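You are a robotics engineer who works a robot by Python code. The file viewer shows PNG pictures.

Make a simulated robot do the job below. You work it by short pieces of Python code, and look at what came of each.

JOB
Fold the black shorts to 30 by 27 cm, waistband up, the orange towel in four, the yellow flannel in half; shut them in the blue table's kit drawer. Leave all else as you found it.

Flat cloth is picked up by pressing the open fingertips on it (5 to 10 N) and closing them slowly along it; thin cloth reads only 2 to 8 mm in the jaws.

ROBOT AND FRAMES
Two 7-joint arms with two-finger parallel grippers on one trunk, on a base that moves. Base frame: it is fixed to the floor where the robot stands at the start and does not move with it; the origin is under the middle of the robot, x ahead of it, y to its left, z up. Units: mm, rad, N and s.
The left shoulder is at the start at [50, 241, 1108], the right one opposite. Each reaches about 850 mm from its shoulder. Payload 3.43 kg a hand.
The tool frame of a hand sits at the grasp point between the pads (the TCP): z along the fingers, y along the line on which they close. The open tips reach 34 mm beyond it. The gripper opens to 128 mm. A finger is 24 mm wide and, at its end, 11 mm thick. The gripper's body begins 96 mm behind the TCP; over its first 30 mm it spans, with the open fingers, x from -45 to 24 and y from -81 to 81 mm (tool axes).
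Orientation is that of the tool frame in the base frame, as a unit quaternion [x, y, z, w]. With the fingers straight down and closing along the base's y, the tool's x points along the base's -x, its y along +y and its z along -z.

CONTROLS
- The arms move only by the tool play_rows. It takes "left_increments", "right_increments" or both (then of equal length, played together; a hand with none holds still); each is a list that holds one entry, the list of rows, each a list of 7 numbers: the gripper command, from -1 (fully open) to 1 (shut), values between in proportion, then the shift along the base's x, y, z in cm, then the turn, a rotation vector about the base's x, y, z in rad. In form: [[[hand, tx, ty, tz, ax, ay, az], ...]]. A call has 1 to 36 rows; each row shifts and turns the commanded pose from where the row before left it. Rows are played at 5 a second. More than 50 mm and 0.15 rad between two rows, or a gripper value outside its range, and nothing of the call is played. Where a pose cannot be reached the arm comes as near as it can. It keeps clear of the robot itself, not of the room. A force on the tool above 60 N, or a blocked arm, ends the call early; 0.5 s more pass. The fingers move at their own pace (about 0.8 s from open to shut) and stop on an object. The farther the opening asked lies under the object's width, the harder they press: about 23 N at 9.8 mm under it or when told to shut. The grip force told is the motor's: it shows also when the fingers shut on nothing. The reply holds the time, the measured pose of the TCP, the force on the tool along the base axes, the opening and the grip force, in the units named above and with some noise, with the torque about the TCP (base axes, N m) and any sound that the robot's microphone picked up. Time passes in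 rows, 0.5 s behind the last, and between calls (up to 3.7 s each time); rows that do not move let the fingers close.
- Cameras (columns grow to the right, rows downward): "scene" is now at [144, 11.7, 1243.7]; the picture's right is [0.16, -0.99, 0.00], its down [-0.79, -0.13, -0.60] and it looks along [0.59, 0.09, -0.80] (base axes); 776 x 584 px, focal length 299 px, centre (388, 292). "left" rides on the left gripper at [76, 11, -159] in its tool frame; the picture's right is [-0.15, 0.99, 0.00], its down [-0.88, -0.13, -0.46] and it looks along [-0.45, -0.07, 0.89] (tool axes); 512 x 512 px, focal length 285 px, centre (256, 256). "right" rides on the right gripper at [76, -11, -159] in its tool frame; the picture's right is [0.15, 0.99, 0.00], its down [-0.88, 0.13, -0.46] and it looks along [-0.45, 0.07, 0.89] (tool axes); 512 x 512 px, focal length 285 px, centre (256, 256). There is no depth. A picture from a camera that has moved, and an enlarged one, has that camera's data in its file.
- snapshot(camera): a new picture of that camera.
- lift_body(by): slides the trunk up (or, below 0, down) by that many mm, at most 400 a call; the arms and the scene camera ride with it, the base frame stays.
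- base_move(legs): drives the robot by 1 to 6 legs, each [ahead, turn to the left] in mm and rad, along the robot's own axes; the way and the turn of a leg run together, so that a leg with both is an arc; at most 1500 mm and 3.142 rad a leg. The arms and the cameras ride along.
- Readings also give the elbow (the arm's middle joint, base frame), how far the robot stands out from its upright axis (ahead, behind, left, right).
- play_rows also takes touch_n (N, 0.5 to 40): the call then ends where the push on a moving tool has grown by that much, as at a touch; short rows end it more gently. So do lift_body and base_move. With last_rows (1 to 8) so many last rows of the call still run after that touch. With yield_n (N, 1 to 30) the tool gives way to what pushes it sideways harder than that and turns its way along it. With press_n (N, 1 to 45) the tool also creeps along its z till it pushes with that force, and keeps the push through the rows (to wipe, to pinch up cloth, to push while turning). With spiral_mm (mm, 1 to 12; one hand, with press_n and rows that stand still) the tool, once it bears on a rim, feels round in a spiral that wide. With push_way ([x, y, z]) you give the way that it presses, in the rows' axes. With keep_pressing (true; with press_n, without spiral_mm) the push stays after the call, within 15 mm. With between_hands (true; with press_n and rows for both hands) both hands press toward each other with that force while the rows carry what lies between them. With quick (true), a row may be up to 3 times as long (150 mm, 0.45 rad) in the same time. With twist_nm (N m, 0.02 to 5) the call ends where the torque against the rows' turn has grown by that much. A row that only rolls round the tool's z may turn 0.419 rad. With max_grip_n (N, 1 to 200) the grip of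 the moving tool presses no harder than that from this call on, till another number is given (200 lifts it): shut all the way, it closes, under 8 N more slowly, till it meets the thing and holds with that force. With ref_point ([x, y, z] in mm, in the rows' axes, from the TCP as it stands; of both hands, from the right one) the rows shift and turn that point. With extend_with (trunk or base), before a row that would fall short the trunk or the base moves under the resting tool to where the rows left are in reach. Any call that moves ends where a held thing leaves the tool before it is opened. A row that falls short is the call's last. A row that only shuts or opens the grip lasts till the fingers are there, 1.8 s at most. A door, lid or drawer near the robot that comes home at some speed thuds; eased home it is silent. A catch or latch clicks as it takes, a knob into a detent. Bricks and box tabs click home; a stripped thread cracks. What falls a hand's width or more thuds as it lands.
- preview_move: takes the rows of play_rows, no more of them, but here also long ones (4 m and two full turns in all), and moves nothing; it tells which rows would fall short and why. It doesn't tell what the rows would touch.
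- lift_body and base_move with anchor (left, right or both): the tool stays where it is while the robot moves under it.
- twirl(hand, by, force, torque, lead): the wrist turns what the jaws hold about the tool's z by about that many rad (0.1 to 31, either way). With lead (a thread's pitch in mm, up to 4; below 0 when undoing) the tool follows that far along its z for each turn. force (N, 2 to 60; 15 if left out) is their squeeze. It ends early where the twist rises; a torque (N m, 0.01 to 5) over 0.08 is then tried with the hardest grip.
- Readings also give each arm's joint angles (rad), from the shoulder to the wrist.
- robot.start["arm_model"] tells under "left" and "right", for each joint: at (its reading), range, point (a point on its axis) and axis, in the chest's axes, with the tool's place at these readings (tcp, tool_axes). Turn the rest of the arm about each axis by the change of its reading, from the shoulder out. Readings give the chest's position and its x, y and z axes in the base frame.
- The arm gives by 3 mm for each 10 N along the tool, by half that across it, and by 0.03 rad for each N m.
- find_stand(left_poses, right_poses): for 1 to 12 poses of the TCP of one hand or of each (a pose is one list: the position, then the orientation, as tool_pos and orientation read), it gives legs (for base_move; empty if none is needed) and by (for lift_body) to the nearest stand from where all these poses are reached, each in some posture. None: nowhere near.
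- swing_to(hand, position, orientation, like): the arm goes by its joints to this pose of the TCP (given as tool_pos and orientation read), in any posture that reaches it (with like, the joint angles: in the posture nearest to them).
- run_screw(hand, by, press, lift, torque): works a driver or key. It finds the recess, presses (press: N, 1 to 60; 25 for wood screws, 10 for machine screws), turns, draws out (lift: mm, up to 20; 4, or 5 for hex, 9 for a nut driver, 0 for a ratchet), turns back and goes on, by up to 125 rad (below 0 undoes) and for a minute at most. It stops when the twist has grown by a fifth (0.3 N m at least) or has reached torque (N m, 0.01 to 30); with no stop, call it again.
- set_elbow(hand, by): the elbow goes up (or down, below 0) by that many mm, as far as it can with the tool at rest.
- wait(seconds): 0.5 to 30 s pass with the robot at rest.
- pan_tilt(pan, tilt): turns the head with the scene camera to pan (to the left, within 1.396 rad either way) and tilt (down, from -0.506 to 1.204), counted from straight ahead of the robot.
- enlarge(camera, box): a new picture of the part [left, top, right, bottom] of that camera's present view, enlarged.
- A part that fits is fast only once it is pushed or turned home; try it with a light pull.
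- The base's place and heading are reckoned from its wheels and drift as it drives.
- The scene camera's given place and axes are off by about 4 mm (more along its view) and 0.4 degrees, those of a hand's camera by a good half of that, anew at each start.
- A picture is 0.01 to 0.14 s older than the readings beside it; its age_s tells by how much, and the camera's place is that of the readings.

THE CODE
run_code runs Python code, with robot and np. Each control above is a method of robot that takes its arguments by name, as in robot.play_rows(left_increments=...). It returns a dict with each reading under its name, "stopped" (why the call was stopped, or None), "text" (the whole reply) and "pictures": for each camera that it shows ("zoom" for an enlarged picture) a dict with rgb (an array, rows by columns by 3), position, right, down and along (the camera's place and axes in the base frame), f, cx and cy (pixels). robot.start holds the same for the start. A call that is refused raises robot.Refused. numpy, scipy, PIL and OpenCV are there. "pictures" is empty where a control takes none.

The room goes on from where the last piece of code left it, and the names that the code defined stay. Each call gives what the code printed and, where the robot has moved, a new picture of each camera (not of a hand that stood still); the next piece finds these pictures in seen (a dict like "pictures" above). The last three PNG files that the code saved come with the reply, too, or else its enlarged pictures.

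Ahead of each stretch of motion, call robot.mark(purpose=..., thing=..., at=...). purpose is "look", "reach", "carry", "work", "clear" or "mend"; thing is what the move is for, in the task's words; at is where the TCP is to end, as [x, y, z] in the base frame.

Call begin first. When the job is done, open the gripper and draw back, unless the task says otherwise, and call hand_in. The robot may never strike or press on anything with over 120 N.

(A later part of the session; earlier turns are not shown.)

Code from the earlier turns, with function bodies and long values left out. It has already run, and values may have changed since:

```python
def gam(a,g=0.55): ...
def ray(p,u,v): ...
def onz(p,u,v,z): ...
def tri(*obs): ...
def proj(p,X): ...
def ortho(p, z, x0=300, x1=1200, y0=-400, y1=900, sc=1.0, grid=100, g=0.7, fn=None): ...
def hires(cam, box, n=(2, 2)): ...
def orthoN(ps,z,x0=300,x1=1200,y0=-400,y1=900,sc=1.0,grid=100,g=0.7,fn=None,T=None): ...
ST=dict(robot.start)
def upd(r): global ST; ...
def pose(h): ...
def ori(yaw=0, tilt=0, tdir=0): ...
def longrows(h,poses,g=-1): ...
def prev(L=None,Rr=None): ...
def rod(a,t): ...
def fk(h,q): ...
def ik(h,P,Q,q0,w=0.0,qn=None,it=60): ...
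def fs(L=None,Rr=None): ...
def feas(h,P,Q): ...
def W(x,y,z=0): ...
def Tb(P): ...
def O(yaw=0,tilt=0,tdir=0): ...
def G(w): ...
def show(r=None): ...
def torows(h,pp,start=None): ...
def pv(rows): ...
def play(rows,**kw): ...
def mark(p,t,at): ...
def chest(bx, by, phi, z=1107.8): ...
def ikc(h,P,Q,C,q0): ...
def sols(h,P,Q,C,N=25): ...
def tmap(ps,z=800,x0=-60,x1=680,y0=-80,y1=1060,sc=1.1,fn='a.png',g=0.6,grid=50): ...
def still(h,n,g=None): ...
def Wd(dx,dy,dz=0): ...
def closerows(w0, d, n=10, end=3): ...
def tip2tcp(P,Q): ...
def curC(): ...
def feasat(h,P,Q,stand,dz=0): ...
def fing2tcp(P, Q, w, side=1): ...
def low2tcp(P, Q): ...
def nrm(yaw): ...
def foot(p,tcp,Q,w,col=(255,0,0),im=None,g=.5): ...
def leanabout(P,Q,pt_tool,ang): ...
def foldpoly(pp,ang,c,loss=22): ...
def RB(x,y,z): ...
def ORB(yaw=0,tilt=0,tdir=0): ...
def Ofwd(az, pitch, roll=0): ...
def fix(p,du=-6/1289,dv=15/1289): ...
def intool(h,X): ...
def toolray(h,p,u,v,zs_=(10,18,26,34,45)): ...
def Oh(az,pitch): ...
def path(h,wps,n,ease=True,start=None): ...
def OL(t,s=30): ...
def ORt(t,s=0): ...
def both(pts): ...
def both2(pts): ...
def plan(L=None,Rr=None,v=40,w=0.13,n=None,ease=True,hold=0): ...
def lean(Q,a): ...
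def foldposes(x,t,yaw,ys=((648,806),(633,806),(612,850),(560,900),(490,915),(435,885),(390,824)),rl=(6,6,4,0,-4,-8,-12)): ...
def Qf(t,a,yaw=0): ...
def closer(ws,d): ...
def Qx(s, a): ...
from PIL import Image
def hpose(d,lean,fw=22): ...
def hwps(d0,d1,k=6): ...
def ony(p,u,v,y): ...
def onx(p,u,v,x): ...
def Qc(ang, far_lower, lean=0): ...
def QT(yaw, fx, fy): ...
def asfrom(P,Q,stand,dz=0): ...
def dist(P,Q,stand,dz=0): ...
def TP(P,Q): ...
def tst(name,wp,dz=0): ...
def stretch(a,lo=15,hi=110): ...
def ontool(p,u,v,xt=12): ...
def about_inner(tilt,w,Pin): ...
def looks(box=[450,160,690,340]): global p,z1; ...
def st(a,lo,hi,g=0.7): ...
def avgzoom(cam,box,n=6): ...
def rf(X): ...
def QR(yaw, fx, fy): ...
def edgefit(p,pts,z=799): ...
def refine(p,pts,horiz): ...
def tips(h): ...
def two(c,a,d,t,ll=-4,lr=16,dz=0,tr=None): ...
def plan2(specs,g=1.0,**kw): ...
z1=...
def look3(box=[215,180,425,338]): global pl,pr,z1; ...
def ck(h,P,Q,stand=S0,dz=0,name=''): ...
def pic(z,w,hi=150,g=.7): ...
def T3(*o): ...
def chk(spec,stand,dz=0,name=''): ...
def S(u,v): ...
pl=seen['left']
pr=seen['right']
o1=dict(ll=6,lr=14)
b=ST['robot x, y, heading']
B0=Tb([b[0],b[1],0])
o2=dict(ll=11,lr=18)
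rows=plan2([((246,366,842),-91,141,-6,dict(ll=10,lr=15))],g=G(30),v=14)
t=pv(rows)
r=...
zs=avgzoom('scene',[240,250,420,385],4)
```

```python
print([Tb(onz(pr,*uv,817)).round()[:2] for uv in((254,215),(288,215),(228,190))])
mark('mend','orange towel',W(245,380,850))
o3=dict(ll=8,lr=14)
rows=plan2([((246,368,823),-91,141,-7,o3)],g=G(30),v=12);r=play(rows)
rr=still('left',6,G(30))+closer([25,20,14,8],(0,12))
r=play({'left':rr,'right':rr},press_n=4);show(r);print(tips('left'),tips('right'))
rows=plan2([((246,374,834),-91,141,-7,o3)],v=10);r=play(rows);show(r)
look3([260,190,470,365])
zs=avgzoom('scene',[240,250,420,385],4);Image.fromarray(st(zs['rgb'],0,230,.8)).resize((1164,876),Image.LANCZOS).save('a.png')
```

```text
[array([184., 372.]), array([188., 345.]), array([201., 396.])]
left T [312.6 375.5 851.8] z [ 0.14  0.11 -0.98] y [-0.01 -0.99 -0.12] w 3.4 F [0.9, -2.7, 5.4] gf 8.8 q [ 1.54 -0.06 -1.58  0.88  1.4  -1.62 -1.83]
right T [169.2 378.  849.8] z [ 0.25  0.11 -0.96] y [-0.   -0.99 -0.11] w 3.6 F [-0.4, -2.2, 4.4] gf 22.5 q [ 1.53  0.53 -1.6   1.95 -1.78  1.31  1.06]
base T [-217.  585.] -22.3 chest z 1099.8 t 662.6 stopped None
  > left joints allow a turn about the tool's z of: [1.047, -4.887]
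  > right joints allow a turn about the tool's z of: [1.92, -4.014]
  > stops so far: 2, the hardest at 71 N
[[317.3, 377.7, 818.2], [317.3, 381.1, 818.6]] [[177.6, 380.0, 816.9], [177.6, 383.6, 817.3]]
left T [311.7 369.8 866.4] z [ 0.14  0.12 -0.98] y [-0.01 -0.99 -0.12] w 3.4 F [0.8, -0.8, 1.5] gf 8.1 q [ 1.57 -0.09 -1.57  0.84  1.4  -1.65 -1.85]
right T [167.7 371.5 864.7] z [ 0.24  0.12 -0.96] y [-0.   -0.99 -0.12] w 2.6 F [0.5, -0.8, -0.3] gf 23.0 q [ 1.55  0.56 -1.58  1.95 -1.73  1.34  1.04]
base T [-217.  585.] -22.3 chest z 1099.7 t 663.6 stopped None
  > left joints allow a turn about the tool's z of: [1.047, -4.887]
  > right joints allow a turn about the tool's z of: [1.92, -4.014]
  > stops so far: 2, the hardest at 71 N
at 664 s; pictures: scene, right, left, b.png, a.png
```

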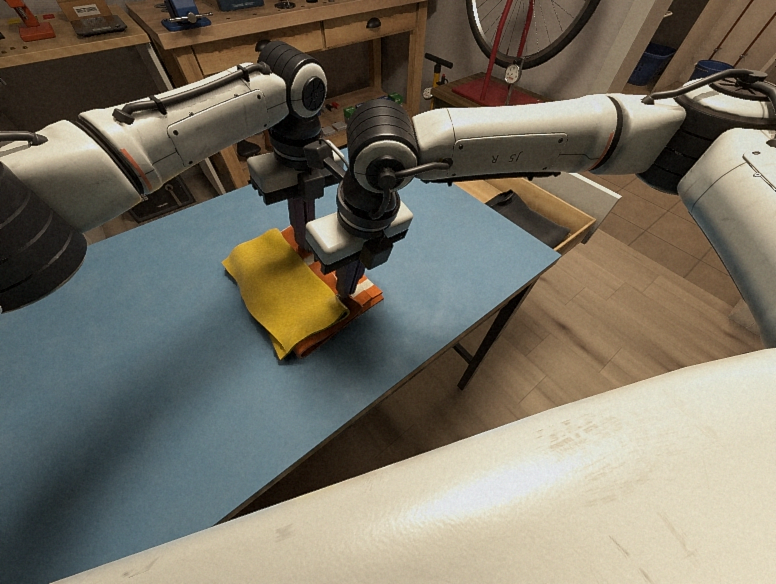

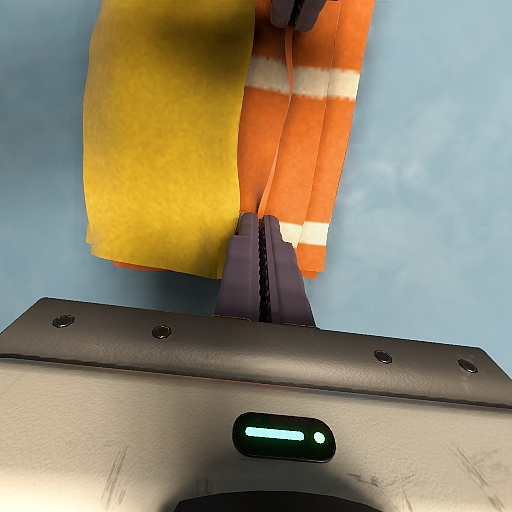

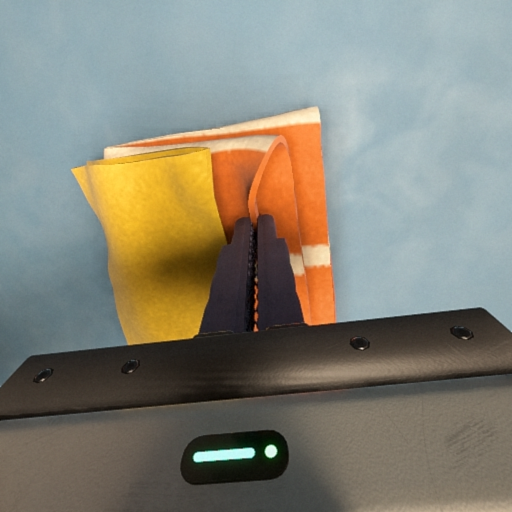

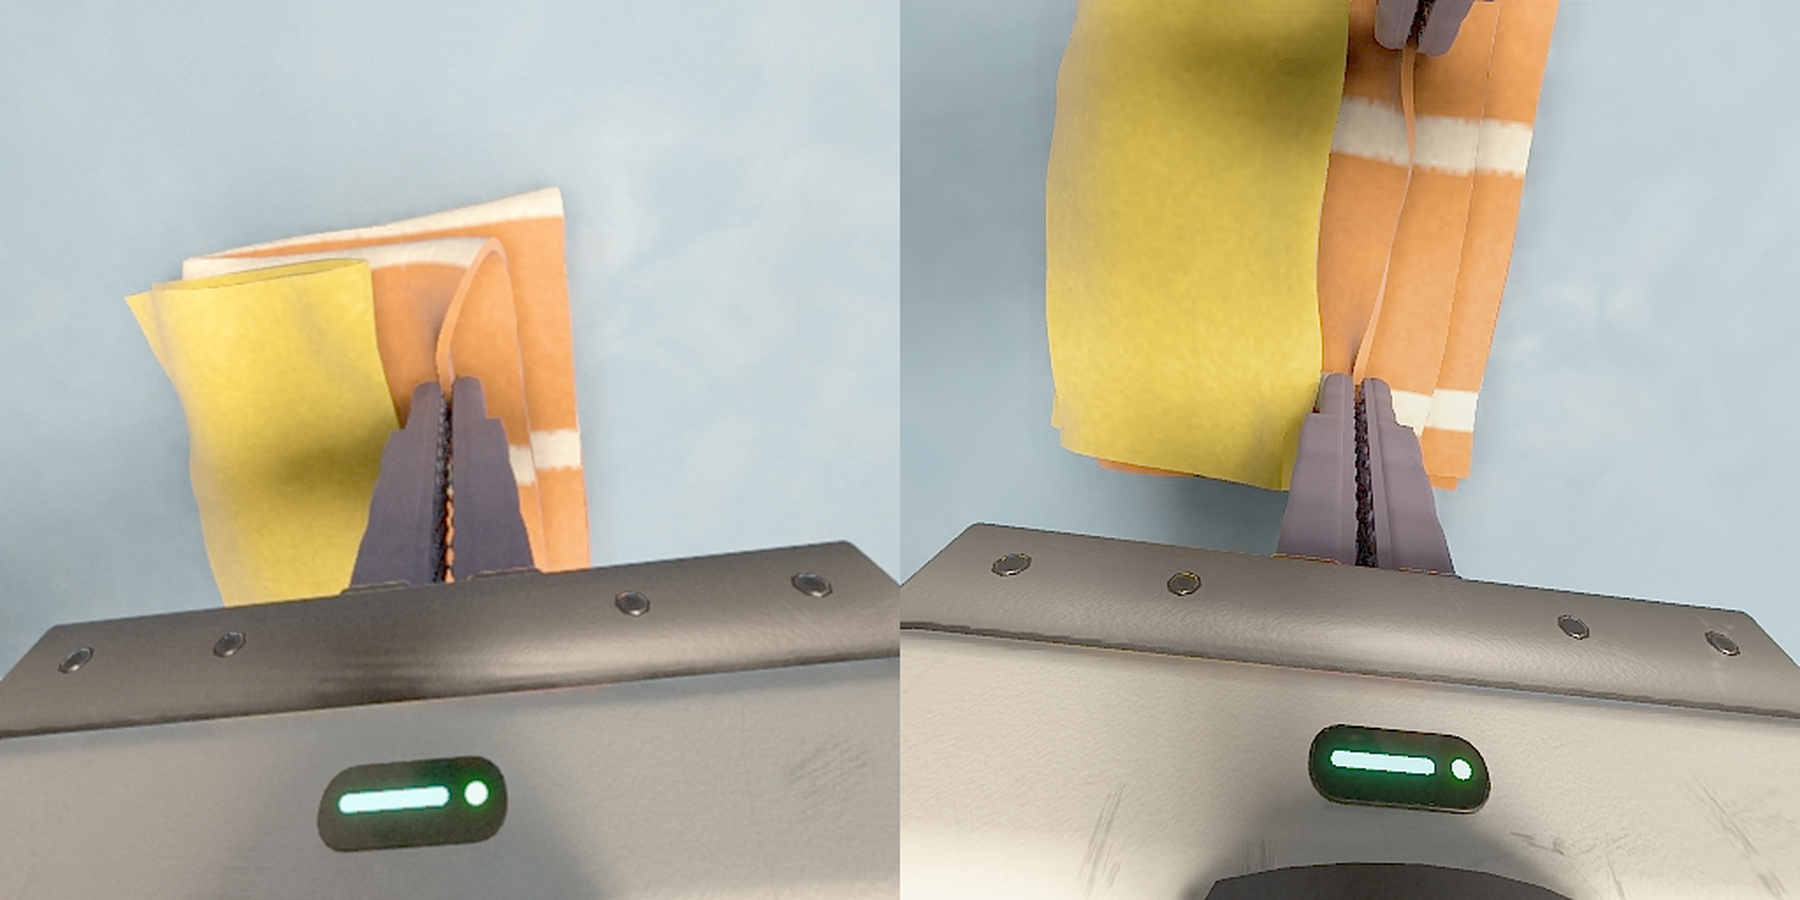

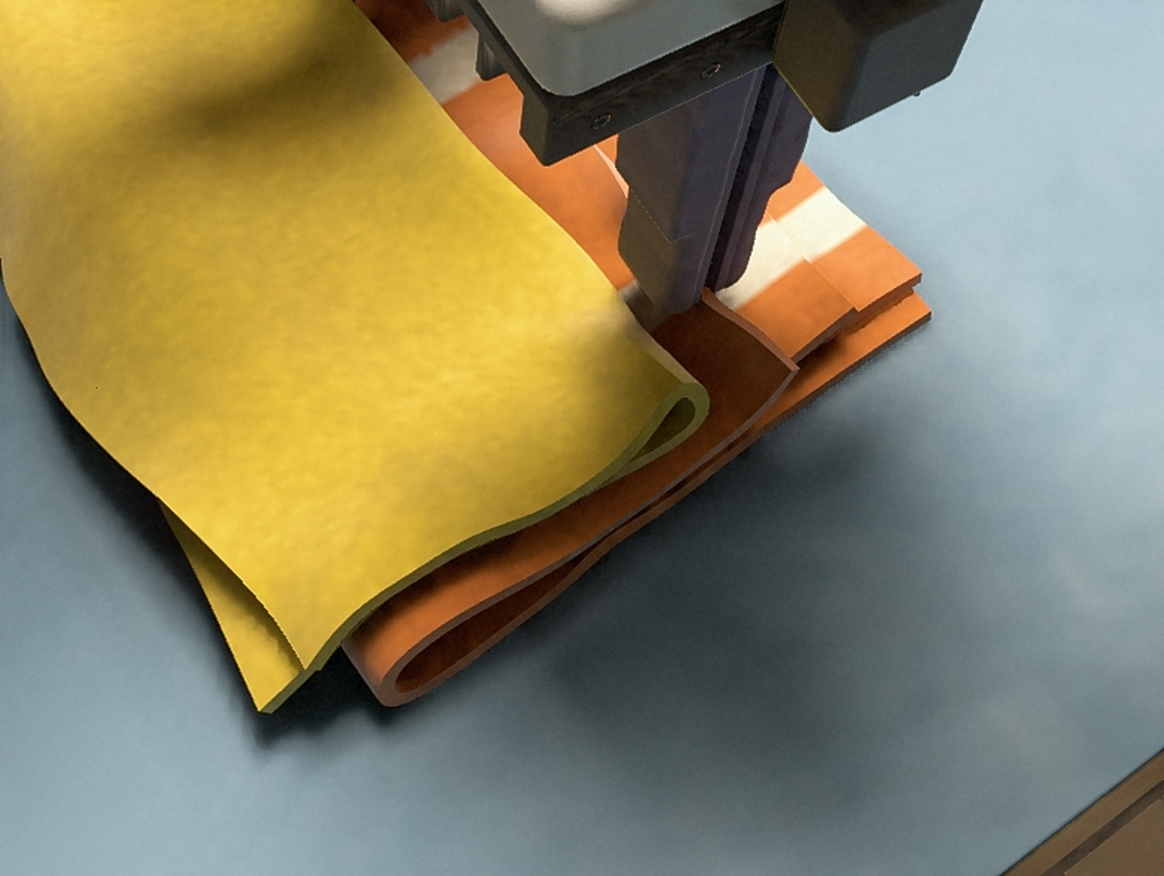

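```python
mark('mend','orange towel',W(242,336,860))
rows=plan2([((245,355,833),-90.5,141,-6,o3),((245,339,828),-90,141,-5,o3)],v=8);t=pv(rows)
if 'every row' in t: r=play(rows)
show(r)
look3([260,190,470,365])
zs=avgzoom('scene',[240,250,420,385],4);Image.fromarray(st(zs['rgb'],0,230,.8)).resize((1164,876),Image.LANCZOS).save('a.png')
```

```text
preview 6 rows: every row is in reach
left T [310.8 336.  862.2] z [ 0.14  0.1  -0.99] y [ 0.01 -1.   -0.1 ] w 3.4 F [-0.1, -1.4, 3.2] gf 8.1 q [ 1.56 -0.24 -1.56  0.6   1.38 -1.61 -1.92]
right T [166.2 335.9 861.3] z [ 0.24  0.08 -0.97] y [ 0.01 -1.   -0.08] w 2.6 F [-0.3, 0.9, -0.1] gf 23.2 q [ 1.55  0.63 -1.58  1.95 -1.74  1.34  0.95]
base T [-217.  585.] -22.3 chest z 1099.8 t 665.3 stopped None
  > left joints allow a turn about the tool's z of: [1.047, -4.887]
  > right joints allow a turn about the tool's z of: [2.094, -3.84]
  > stops so far: 2, the hardest at 71 N
at 665 s; pictures: scene, right, left, b.png, a.png
```

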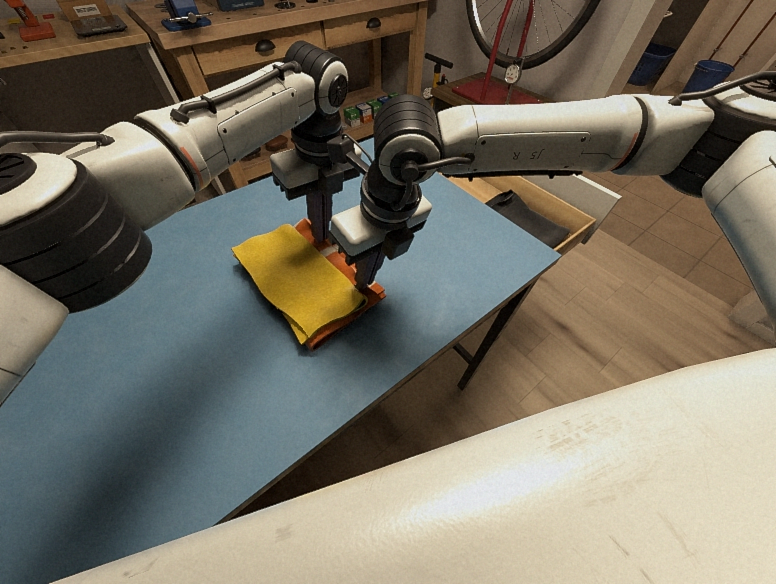

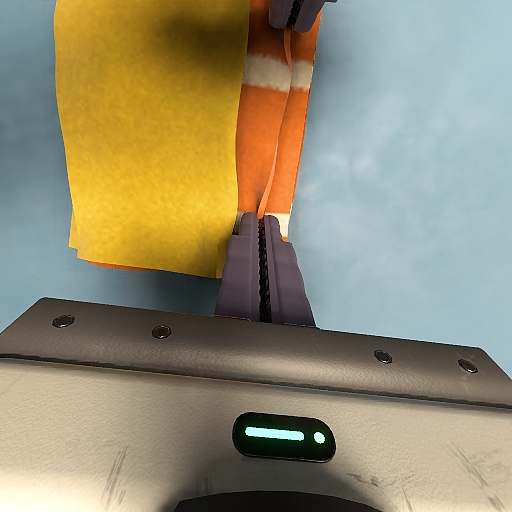

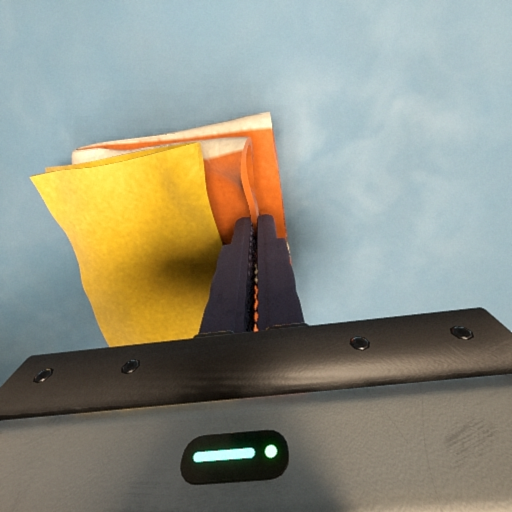

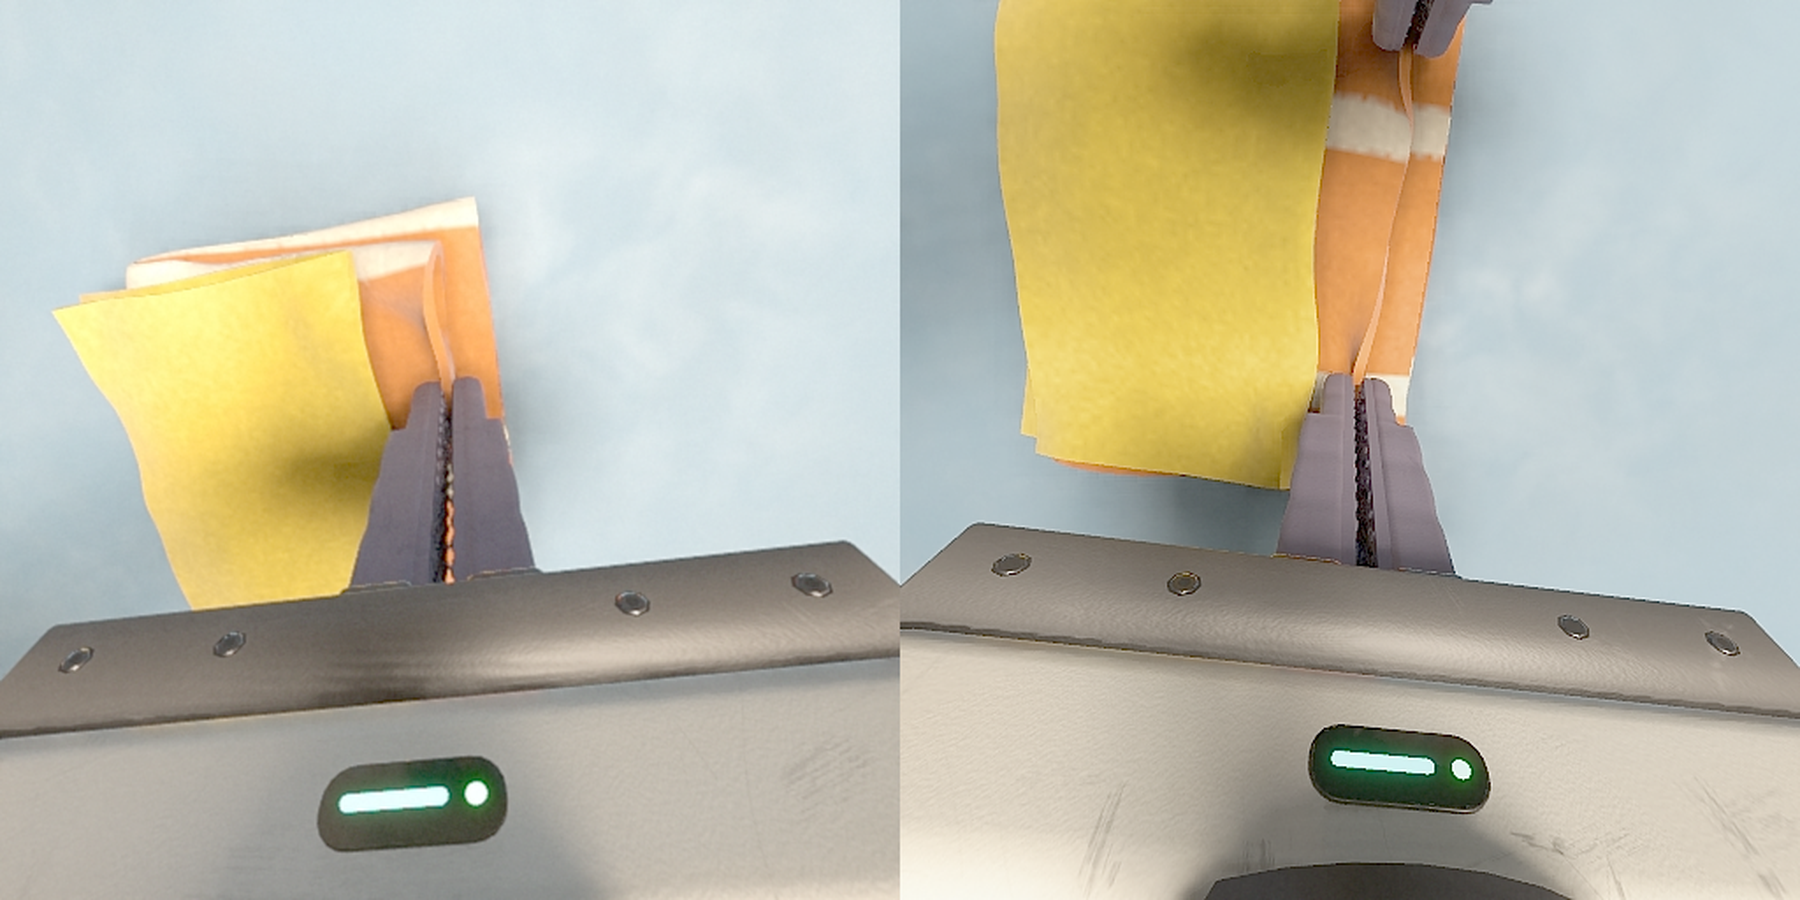

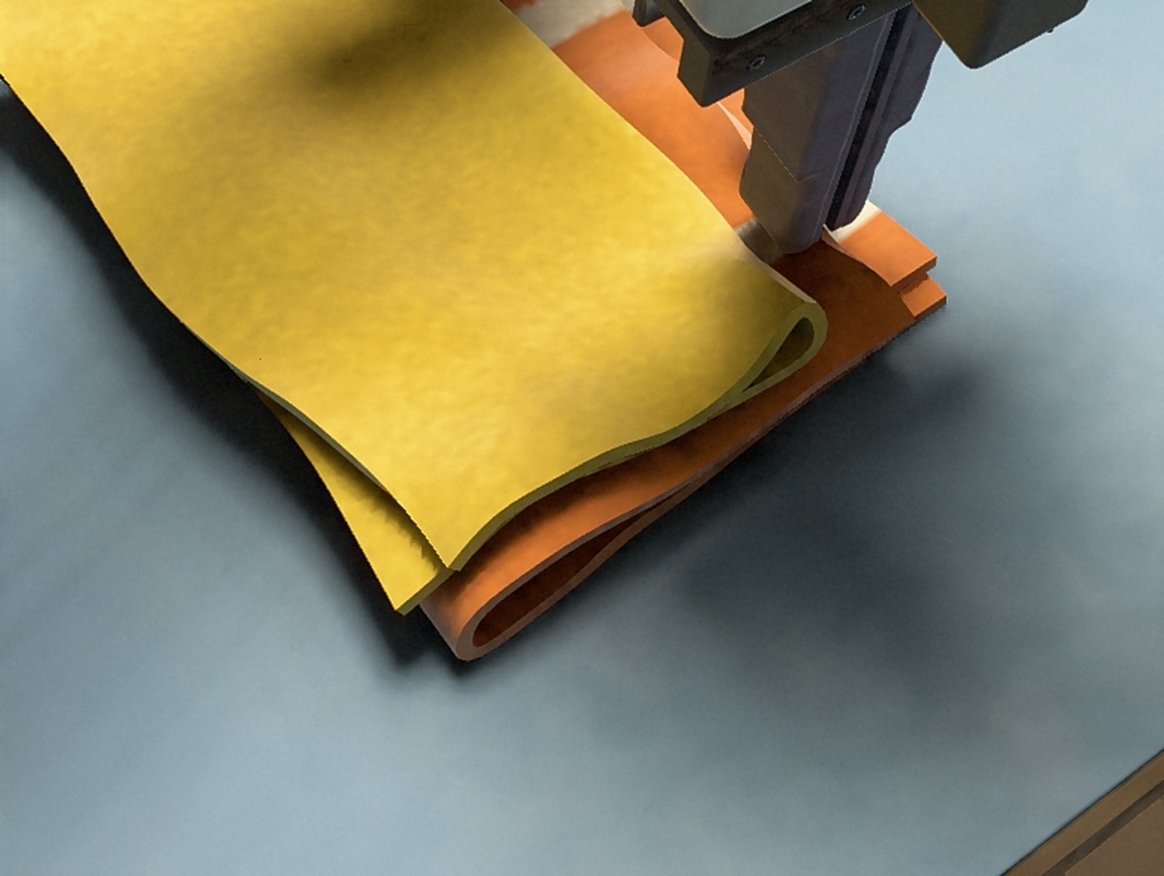

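```python
rows=plan2([((245,334,827),-90,141,-4,o3)],n=2);r=play(rows)
mark('clear','orange towel',W(245,335,890))
rows=plan2([((245,333,829),-90,141,-4,o3)],g=G(22),n=4);r=play(rows)
mark('reach','orange towel',W(255,470,900))
a1=two((245,334,865),-90,141,-2,**o3);a2=two((250,410,895),-91,160,8,ll=7,lr=11);a3=two((256,468,880),-91.5,176,16,ll=5,lr=8)
rows=plan(L=[(*a1[0],G(26)),(*a2[0],G(50)),(*a3[0],G(66))],Rr=[(*a1[1],G(26)),(*a2[1],G(50)),(*a3[1],G(66))],v=30);t=pv(rows)
if 'every row' in t: r=play(rows)
show(r);print(tips('left'),tips('right'))
look3([260,190,470,365])
zs=avgzoom('scene',[240,250,420,385],4);Image.fromarray(st(zs['rgb'],0,230,.8)).resize((1164,876),Image.LANCZOS).save('a.png')
```

```text
preview 11 rows: every row is in reach
left T [341.2 475.3 912.8] z [ 0.07 -0.28 -0.96] y [-0.03 -0.96  0.28] w 67.0 F [0.4, 1.2, 2.3] gf 0.1 q [ 1.5   0.56 -1.34  1.49  1.5  -1.46 -1.86]
right T [163.5 480.5 913. ] z [ 0.12 -0.27 -0.95] y [-0.05 -0.96  0.27] w 66.5 F [-2.3, -2.1, -1.4] gf 0.0 q [ 1.77 -0.07 -1.63  1.62 -1.58  1.73  1.31]
base T [-217.  585.] -22.3 chest z 1098.7 t 670.0 stopped None
  > left joints allow a turn about the tool's z of: [1.047, -4.887]
  > right joints allow a turn about the tool's z of: [1.745, -4.189]
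  > stops so far: 2, the hardest at 71 N
[[342.7, 433.6, 889.5], [344.7, 498.0, 871.0]] [[166.1, 439.2, 889.6], [169.2, 503.1, 871.6]]
at 670 s; pictures: scene, right, left, b.png, a.png
```

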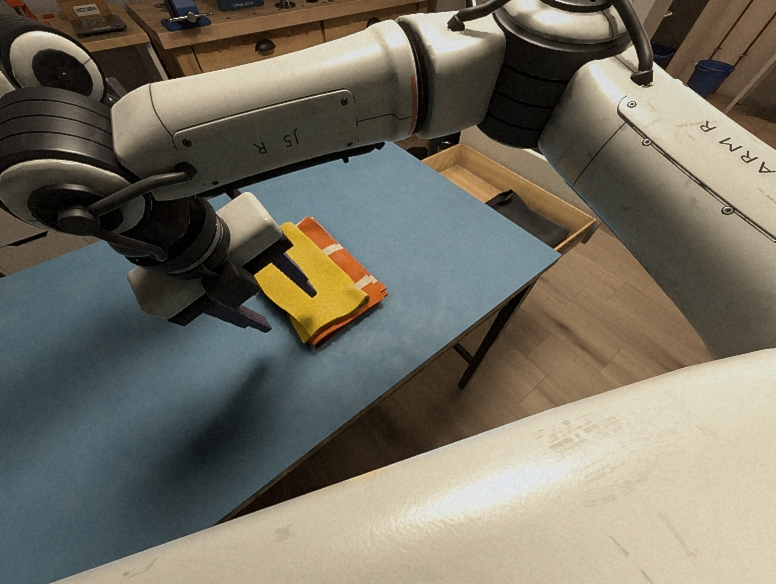

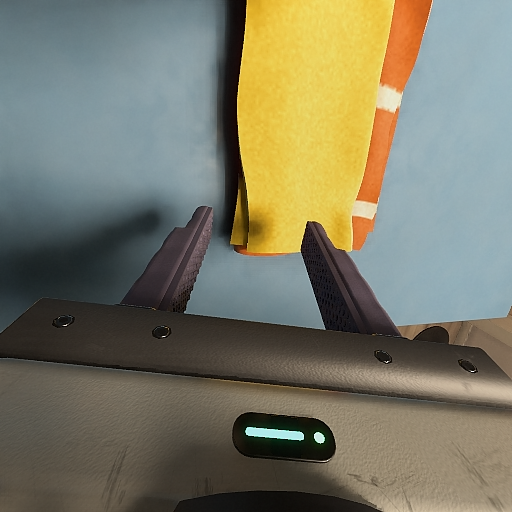

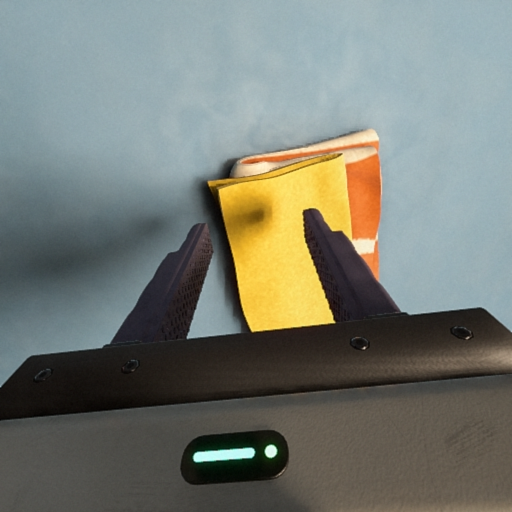

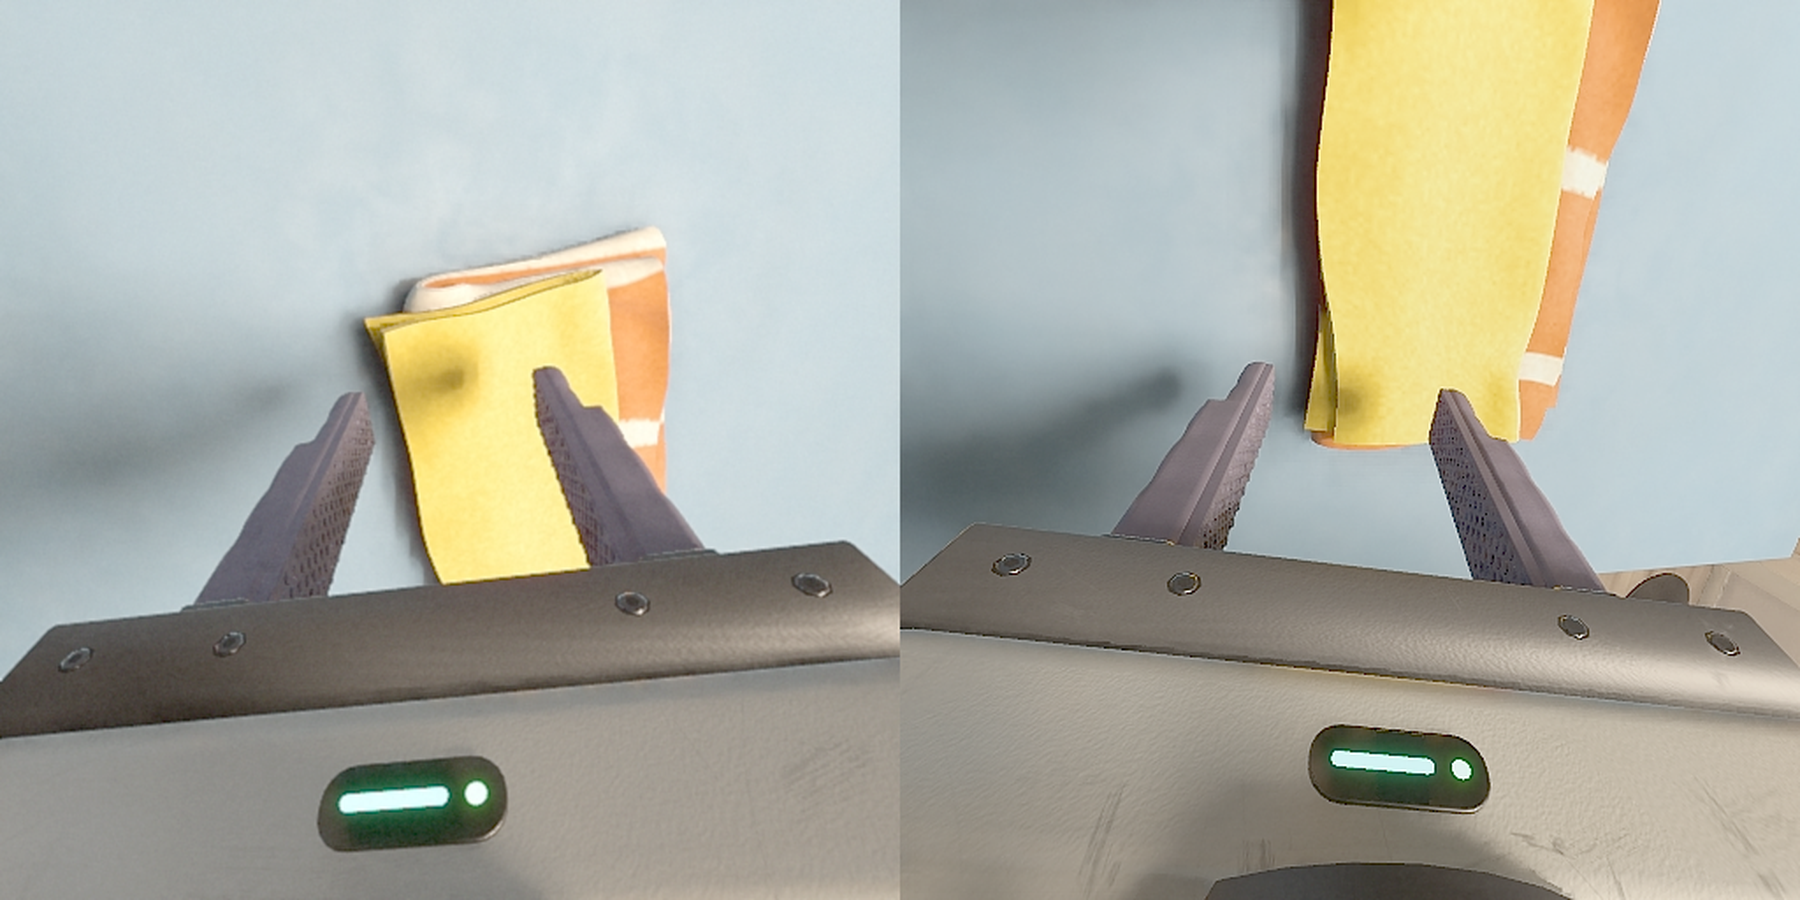

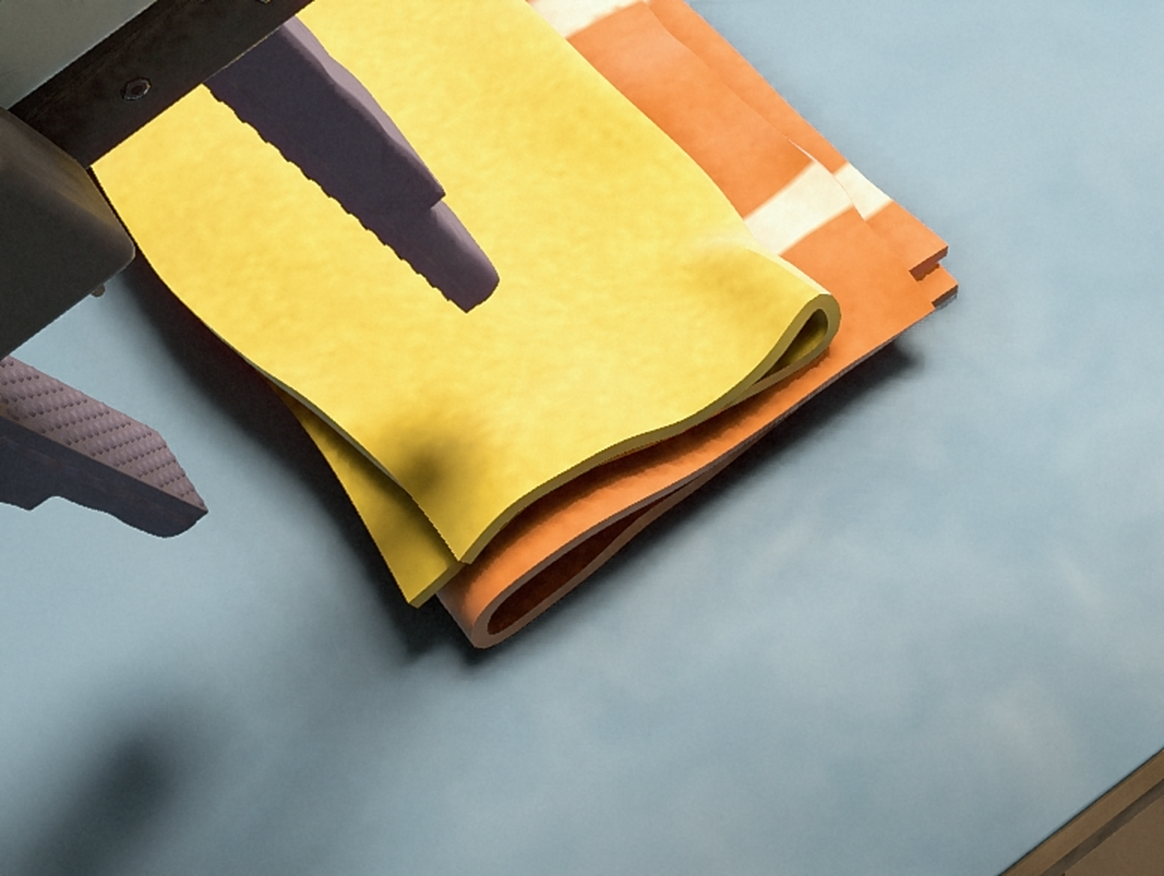

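```python
print('towel crease ends',Tb(onz(pl,231,170,812)).round(),Tb(onz(pr,234,250,812)).round(),T3((pr,236,251),(fix(zs),475*776/1164,640*584/876)))
print('flannel edge',[Tb(onz(pl,*uv,826)).round()[:2] for uv in((208,181),(218,190),(228,240),(240,300),(250,330))],[Tb(onz(pr,*uv,828)).round()[:2] for uv in((230,244),(248,250),(237,190),(237,110),(245,20))])
print('flannel crease',Tb(onz(pl,343,155,826)).round(),Tb(onz(pr,352,248,828)).round(),'towel free',Tb(onz(pl,378,135,808)).round(),Tb(onz(pr,372,231,806)).round(),Tb(onz(pr,362,250,812)).round())
```

```text
towel crease ends [382. 464. 812.] [127. 469. 812.] (array([127., 469., 815.]), [np.float64(0.7), np.float64(0.7)])
flannel edge [array([378., 488.]), array([369., 481.]), array([323., 482.]), array([258., 484.]), array([220., 481.])] [array([139., 478.]), array([133., 460.]), array([188., 475.]), array([250., 480.]), array([308., 479.])]
flannel crease [375. 360. 826.] [135. 345. 828.] towel free [385. 310. 808.] [148. 306. 806.] [127. 318. 812.]
at 670 s; pictures: none, as the robot has not moved
```

```python
mark('reach','orange towel',W(256,470,850))
o4=dict(ll=3,lr=6)
rows=plan2([((256,463,833),-91,172,21,o4)],g=G(66),v=20);t=pv(rows)
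if 'every row' in t:
    r=play(rows)
    rr=[[G(66),0,0,-0.6,0,0,0]]+still('left',6,G(66))+closer([59,52,45,38,31,24,17,9],(-0.5,-27))
    r=play({'left':rr,'right':rr},press_n=8);show(r);print(tips('left'),tips('right'))
    mark('carry','orange towel',W(256,430,890))
    rows=plan2([((256,428,858),-91,173,16,dict(ll=4,lr=8))],v=16);r=play(rows);show(r)
look3([260,190,470,365])
zs=avgzoom('scene',[240,240,420,375],4);Image.fromarray(st(zs['rgb'],0,230,.8)).resize((1164,876),Image.LANCZOS).save('a.png')
```

```text
preview 4 rows: every row is in reach
left T [340.1 443.8 852.8] z [ 0.05 -0.36 -0.93] y [-0.04 -0.93  0.36] w 15.6 F [-0.2, 3.0, 6.7] gf 23.2 q [ 1.38  0.51 -1.36  1.43  1.45 -1.29 -1.9 ]
right T [168.4 445.6 849.5] z [ 0.1  -0.36 -0.93] y [-0.03 -0.93  0.36] w 14.9 F [-0.1, 2.7, 7.7] gf 22.4 q [ 1.68 -0.05 -1.78  1.6  -1.67  1.67  1.27]
base T [-217.  585.] -22.3 chest z 1100.5 t 676.0 stopped None
  > left joints allow a turn about the tool's z of: [1.047, -4.887]
  > right joints allow a turn about the tool's z of: [1.745, -4.189]
  > stops so far: 2, the hardest at 71 N
[[341.4, 424.4, 823.9], [341.9, 438.9, 818.3]] [[171.4, 426.4, 820.6], [171.9, 440.3, 815.3]]
left T [340.5 435.  888.8] z [ 0.05 -0.28 -0.96] y [-0.02 -0.96  0.28] w 14.4 F [-2.6, -0.3, 4.4] gf 21.3 q [ 1.47  0.43 -1.36  1.36  1.47 -1.43 -1.86]
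right T [165.3 437.4 887. ] z [ 0.13 -0.28 -0.95] y [-0.04 -0.96  0.27] w 13.7 F [-0.2, -2.1, -3.8] gf 19.1 q [ 1.74  0.05 -1.7   1.71 -1.64  1.66  1.27]
base T [-217.  585.] -22.3 chest z 1100.4 t 677.1 stopped None
  > left joints allow a turn about the tool's z of: [1.047, -4.887]
  > right joints allow a turn about the tool's z of: [1.745, -4.189]
  > stops so far: 2, the hardest at 71 N
at 678 s; pictures: scene, right, left, b.png, a.png
```

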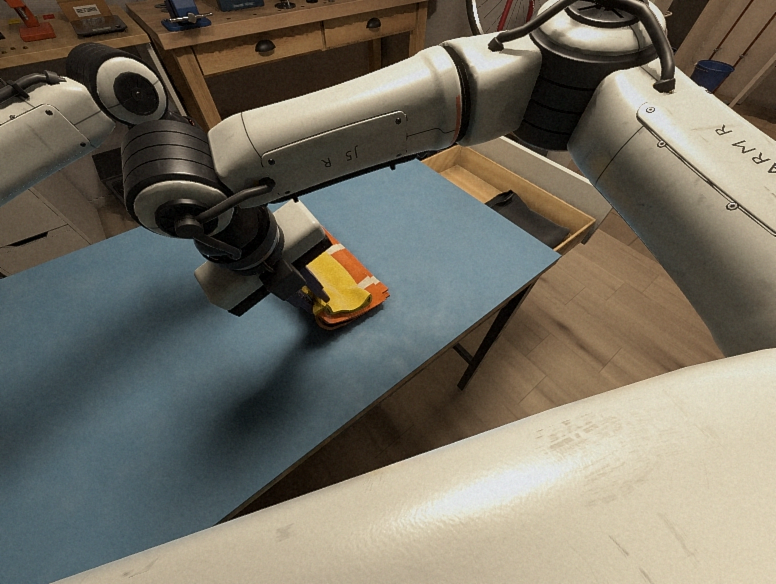

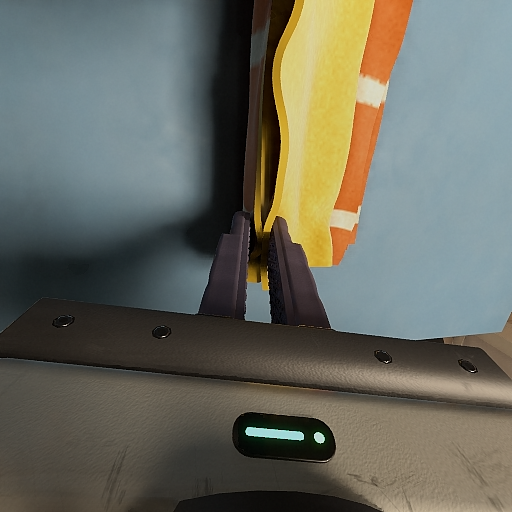

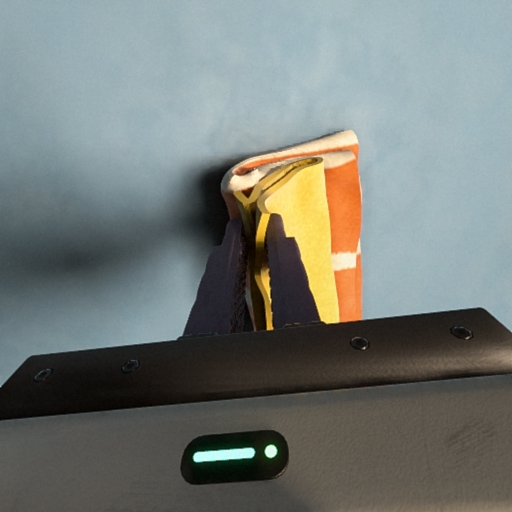

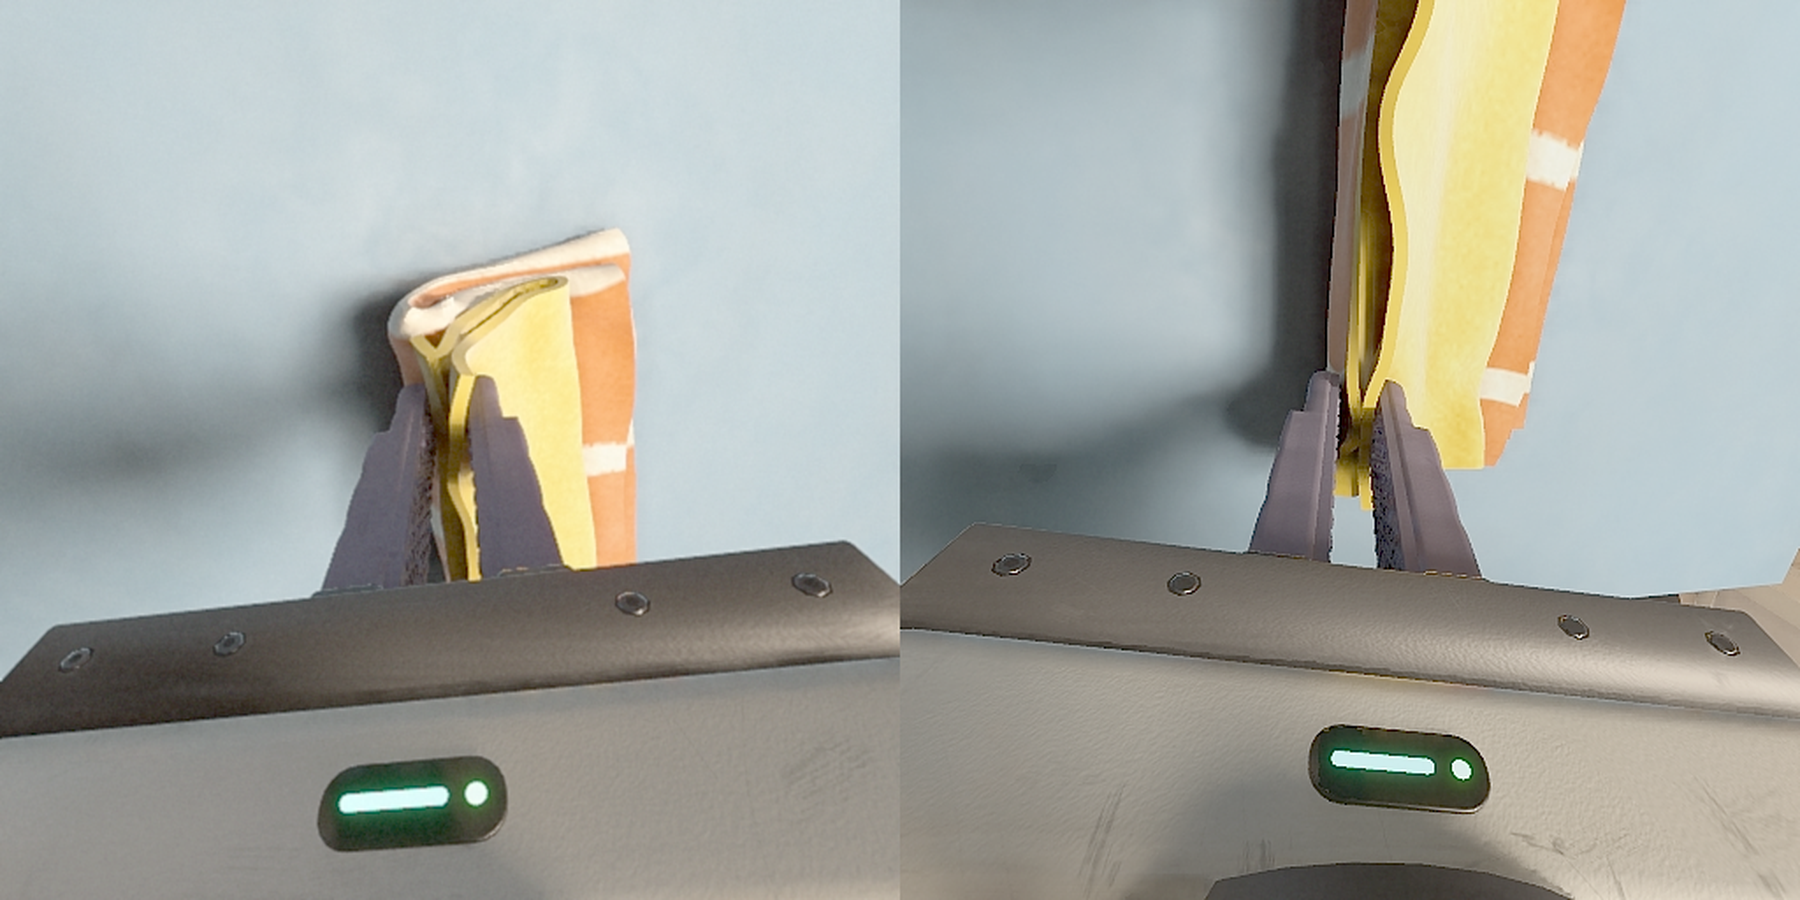

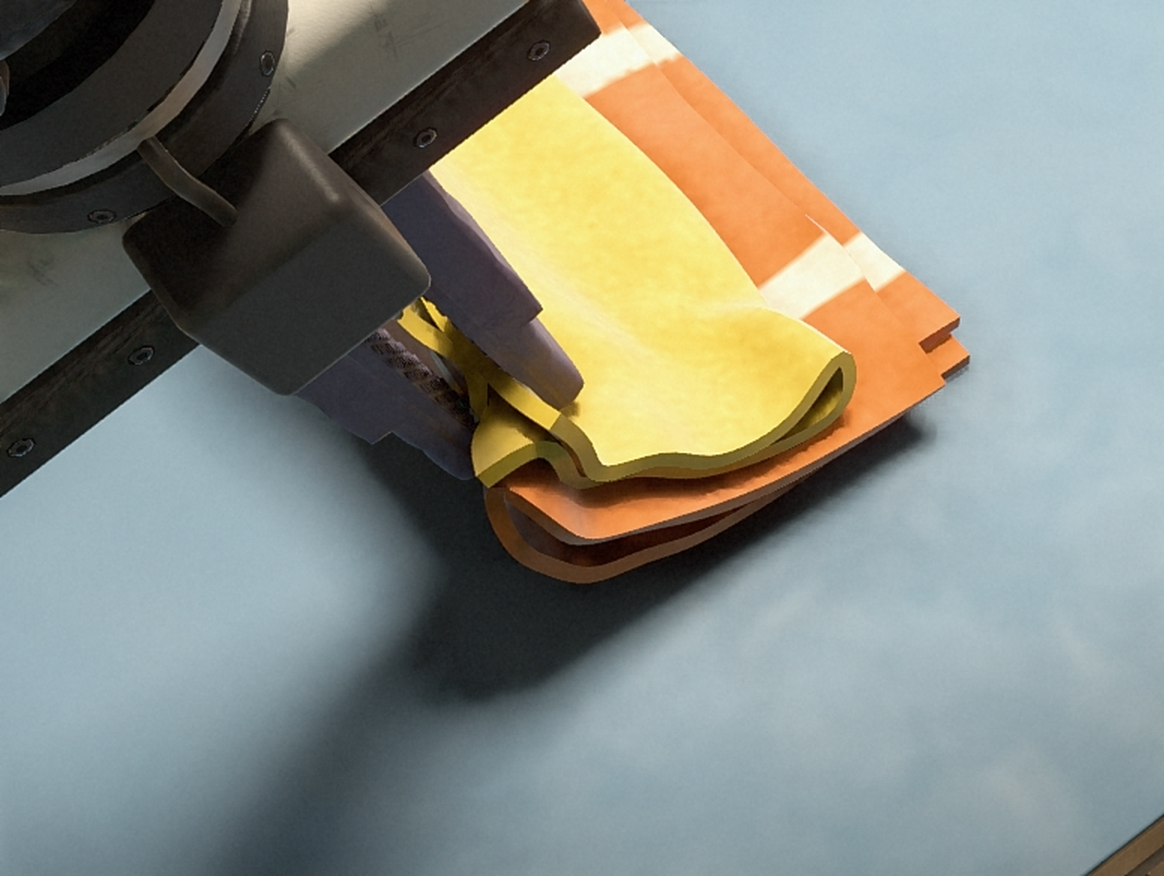

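```python
mark('carry','orange towel',W(230,-170,1020))
rows=plan2([((256,405,920),-91,173,14,dict(ll=4,lr=8)),((254,402,985),-84,173,13,dict(ll=3,lr=7)),((250,395,995),-22,173,14,dict(ll=0,lr=4))],v=28,w=0.11);t=pv(rows)
if 'every row' in t:
    r=play(rows);show(r);print(ST['stands out'])
look3([130,60,530,420])
```

```text
preview 73 rows: every row is in reach
left T [ 274.7  478.2 1027.4] z [ 0.23 -0.08 -0.97] y [ 0.9  -0.37  0.24] w 12.5 F [2.2, -1.3, 1.0] gf 16.1 q [ 1.8   0.44 -1.37  1.63  1.57 -1.77 -0.38]
right T [ 208.8  316.3 1027.6] z [ 0.25 -0.02 -0.97] y [ 0.9  -0.37  0.24] w 12.7 F [-0.9, 1.5, -0.3] gf 17.1 q [ 1.86  0.48 -1.45  1.66 -1.49  1.64 -0.39]
base T [-217.  585.] -22.3 chest z 1099.7 t 694.0 stopped None
  > left joints allow a turn about the tool's z of: [2.618, -3.316]
  > right joints allow a turn about the tool's z of: [3.316, -2.618]
  > stops so far: 2, the hardest at 71 N
[540.0, 280.0, 420.0, 430.0]
at 695 s; pictures: scene, right, left, a.png, b.png
```

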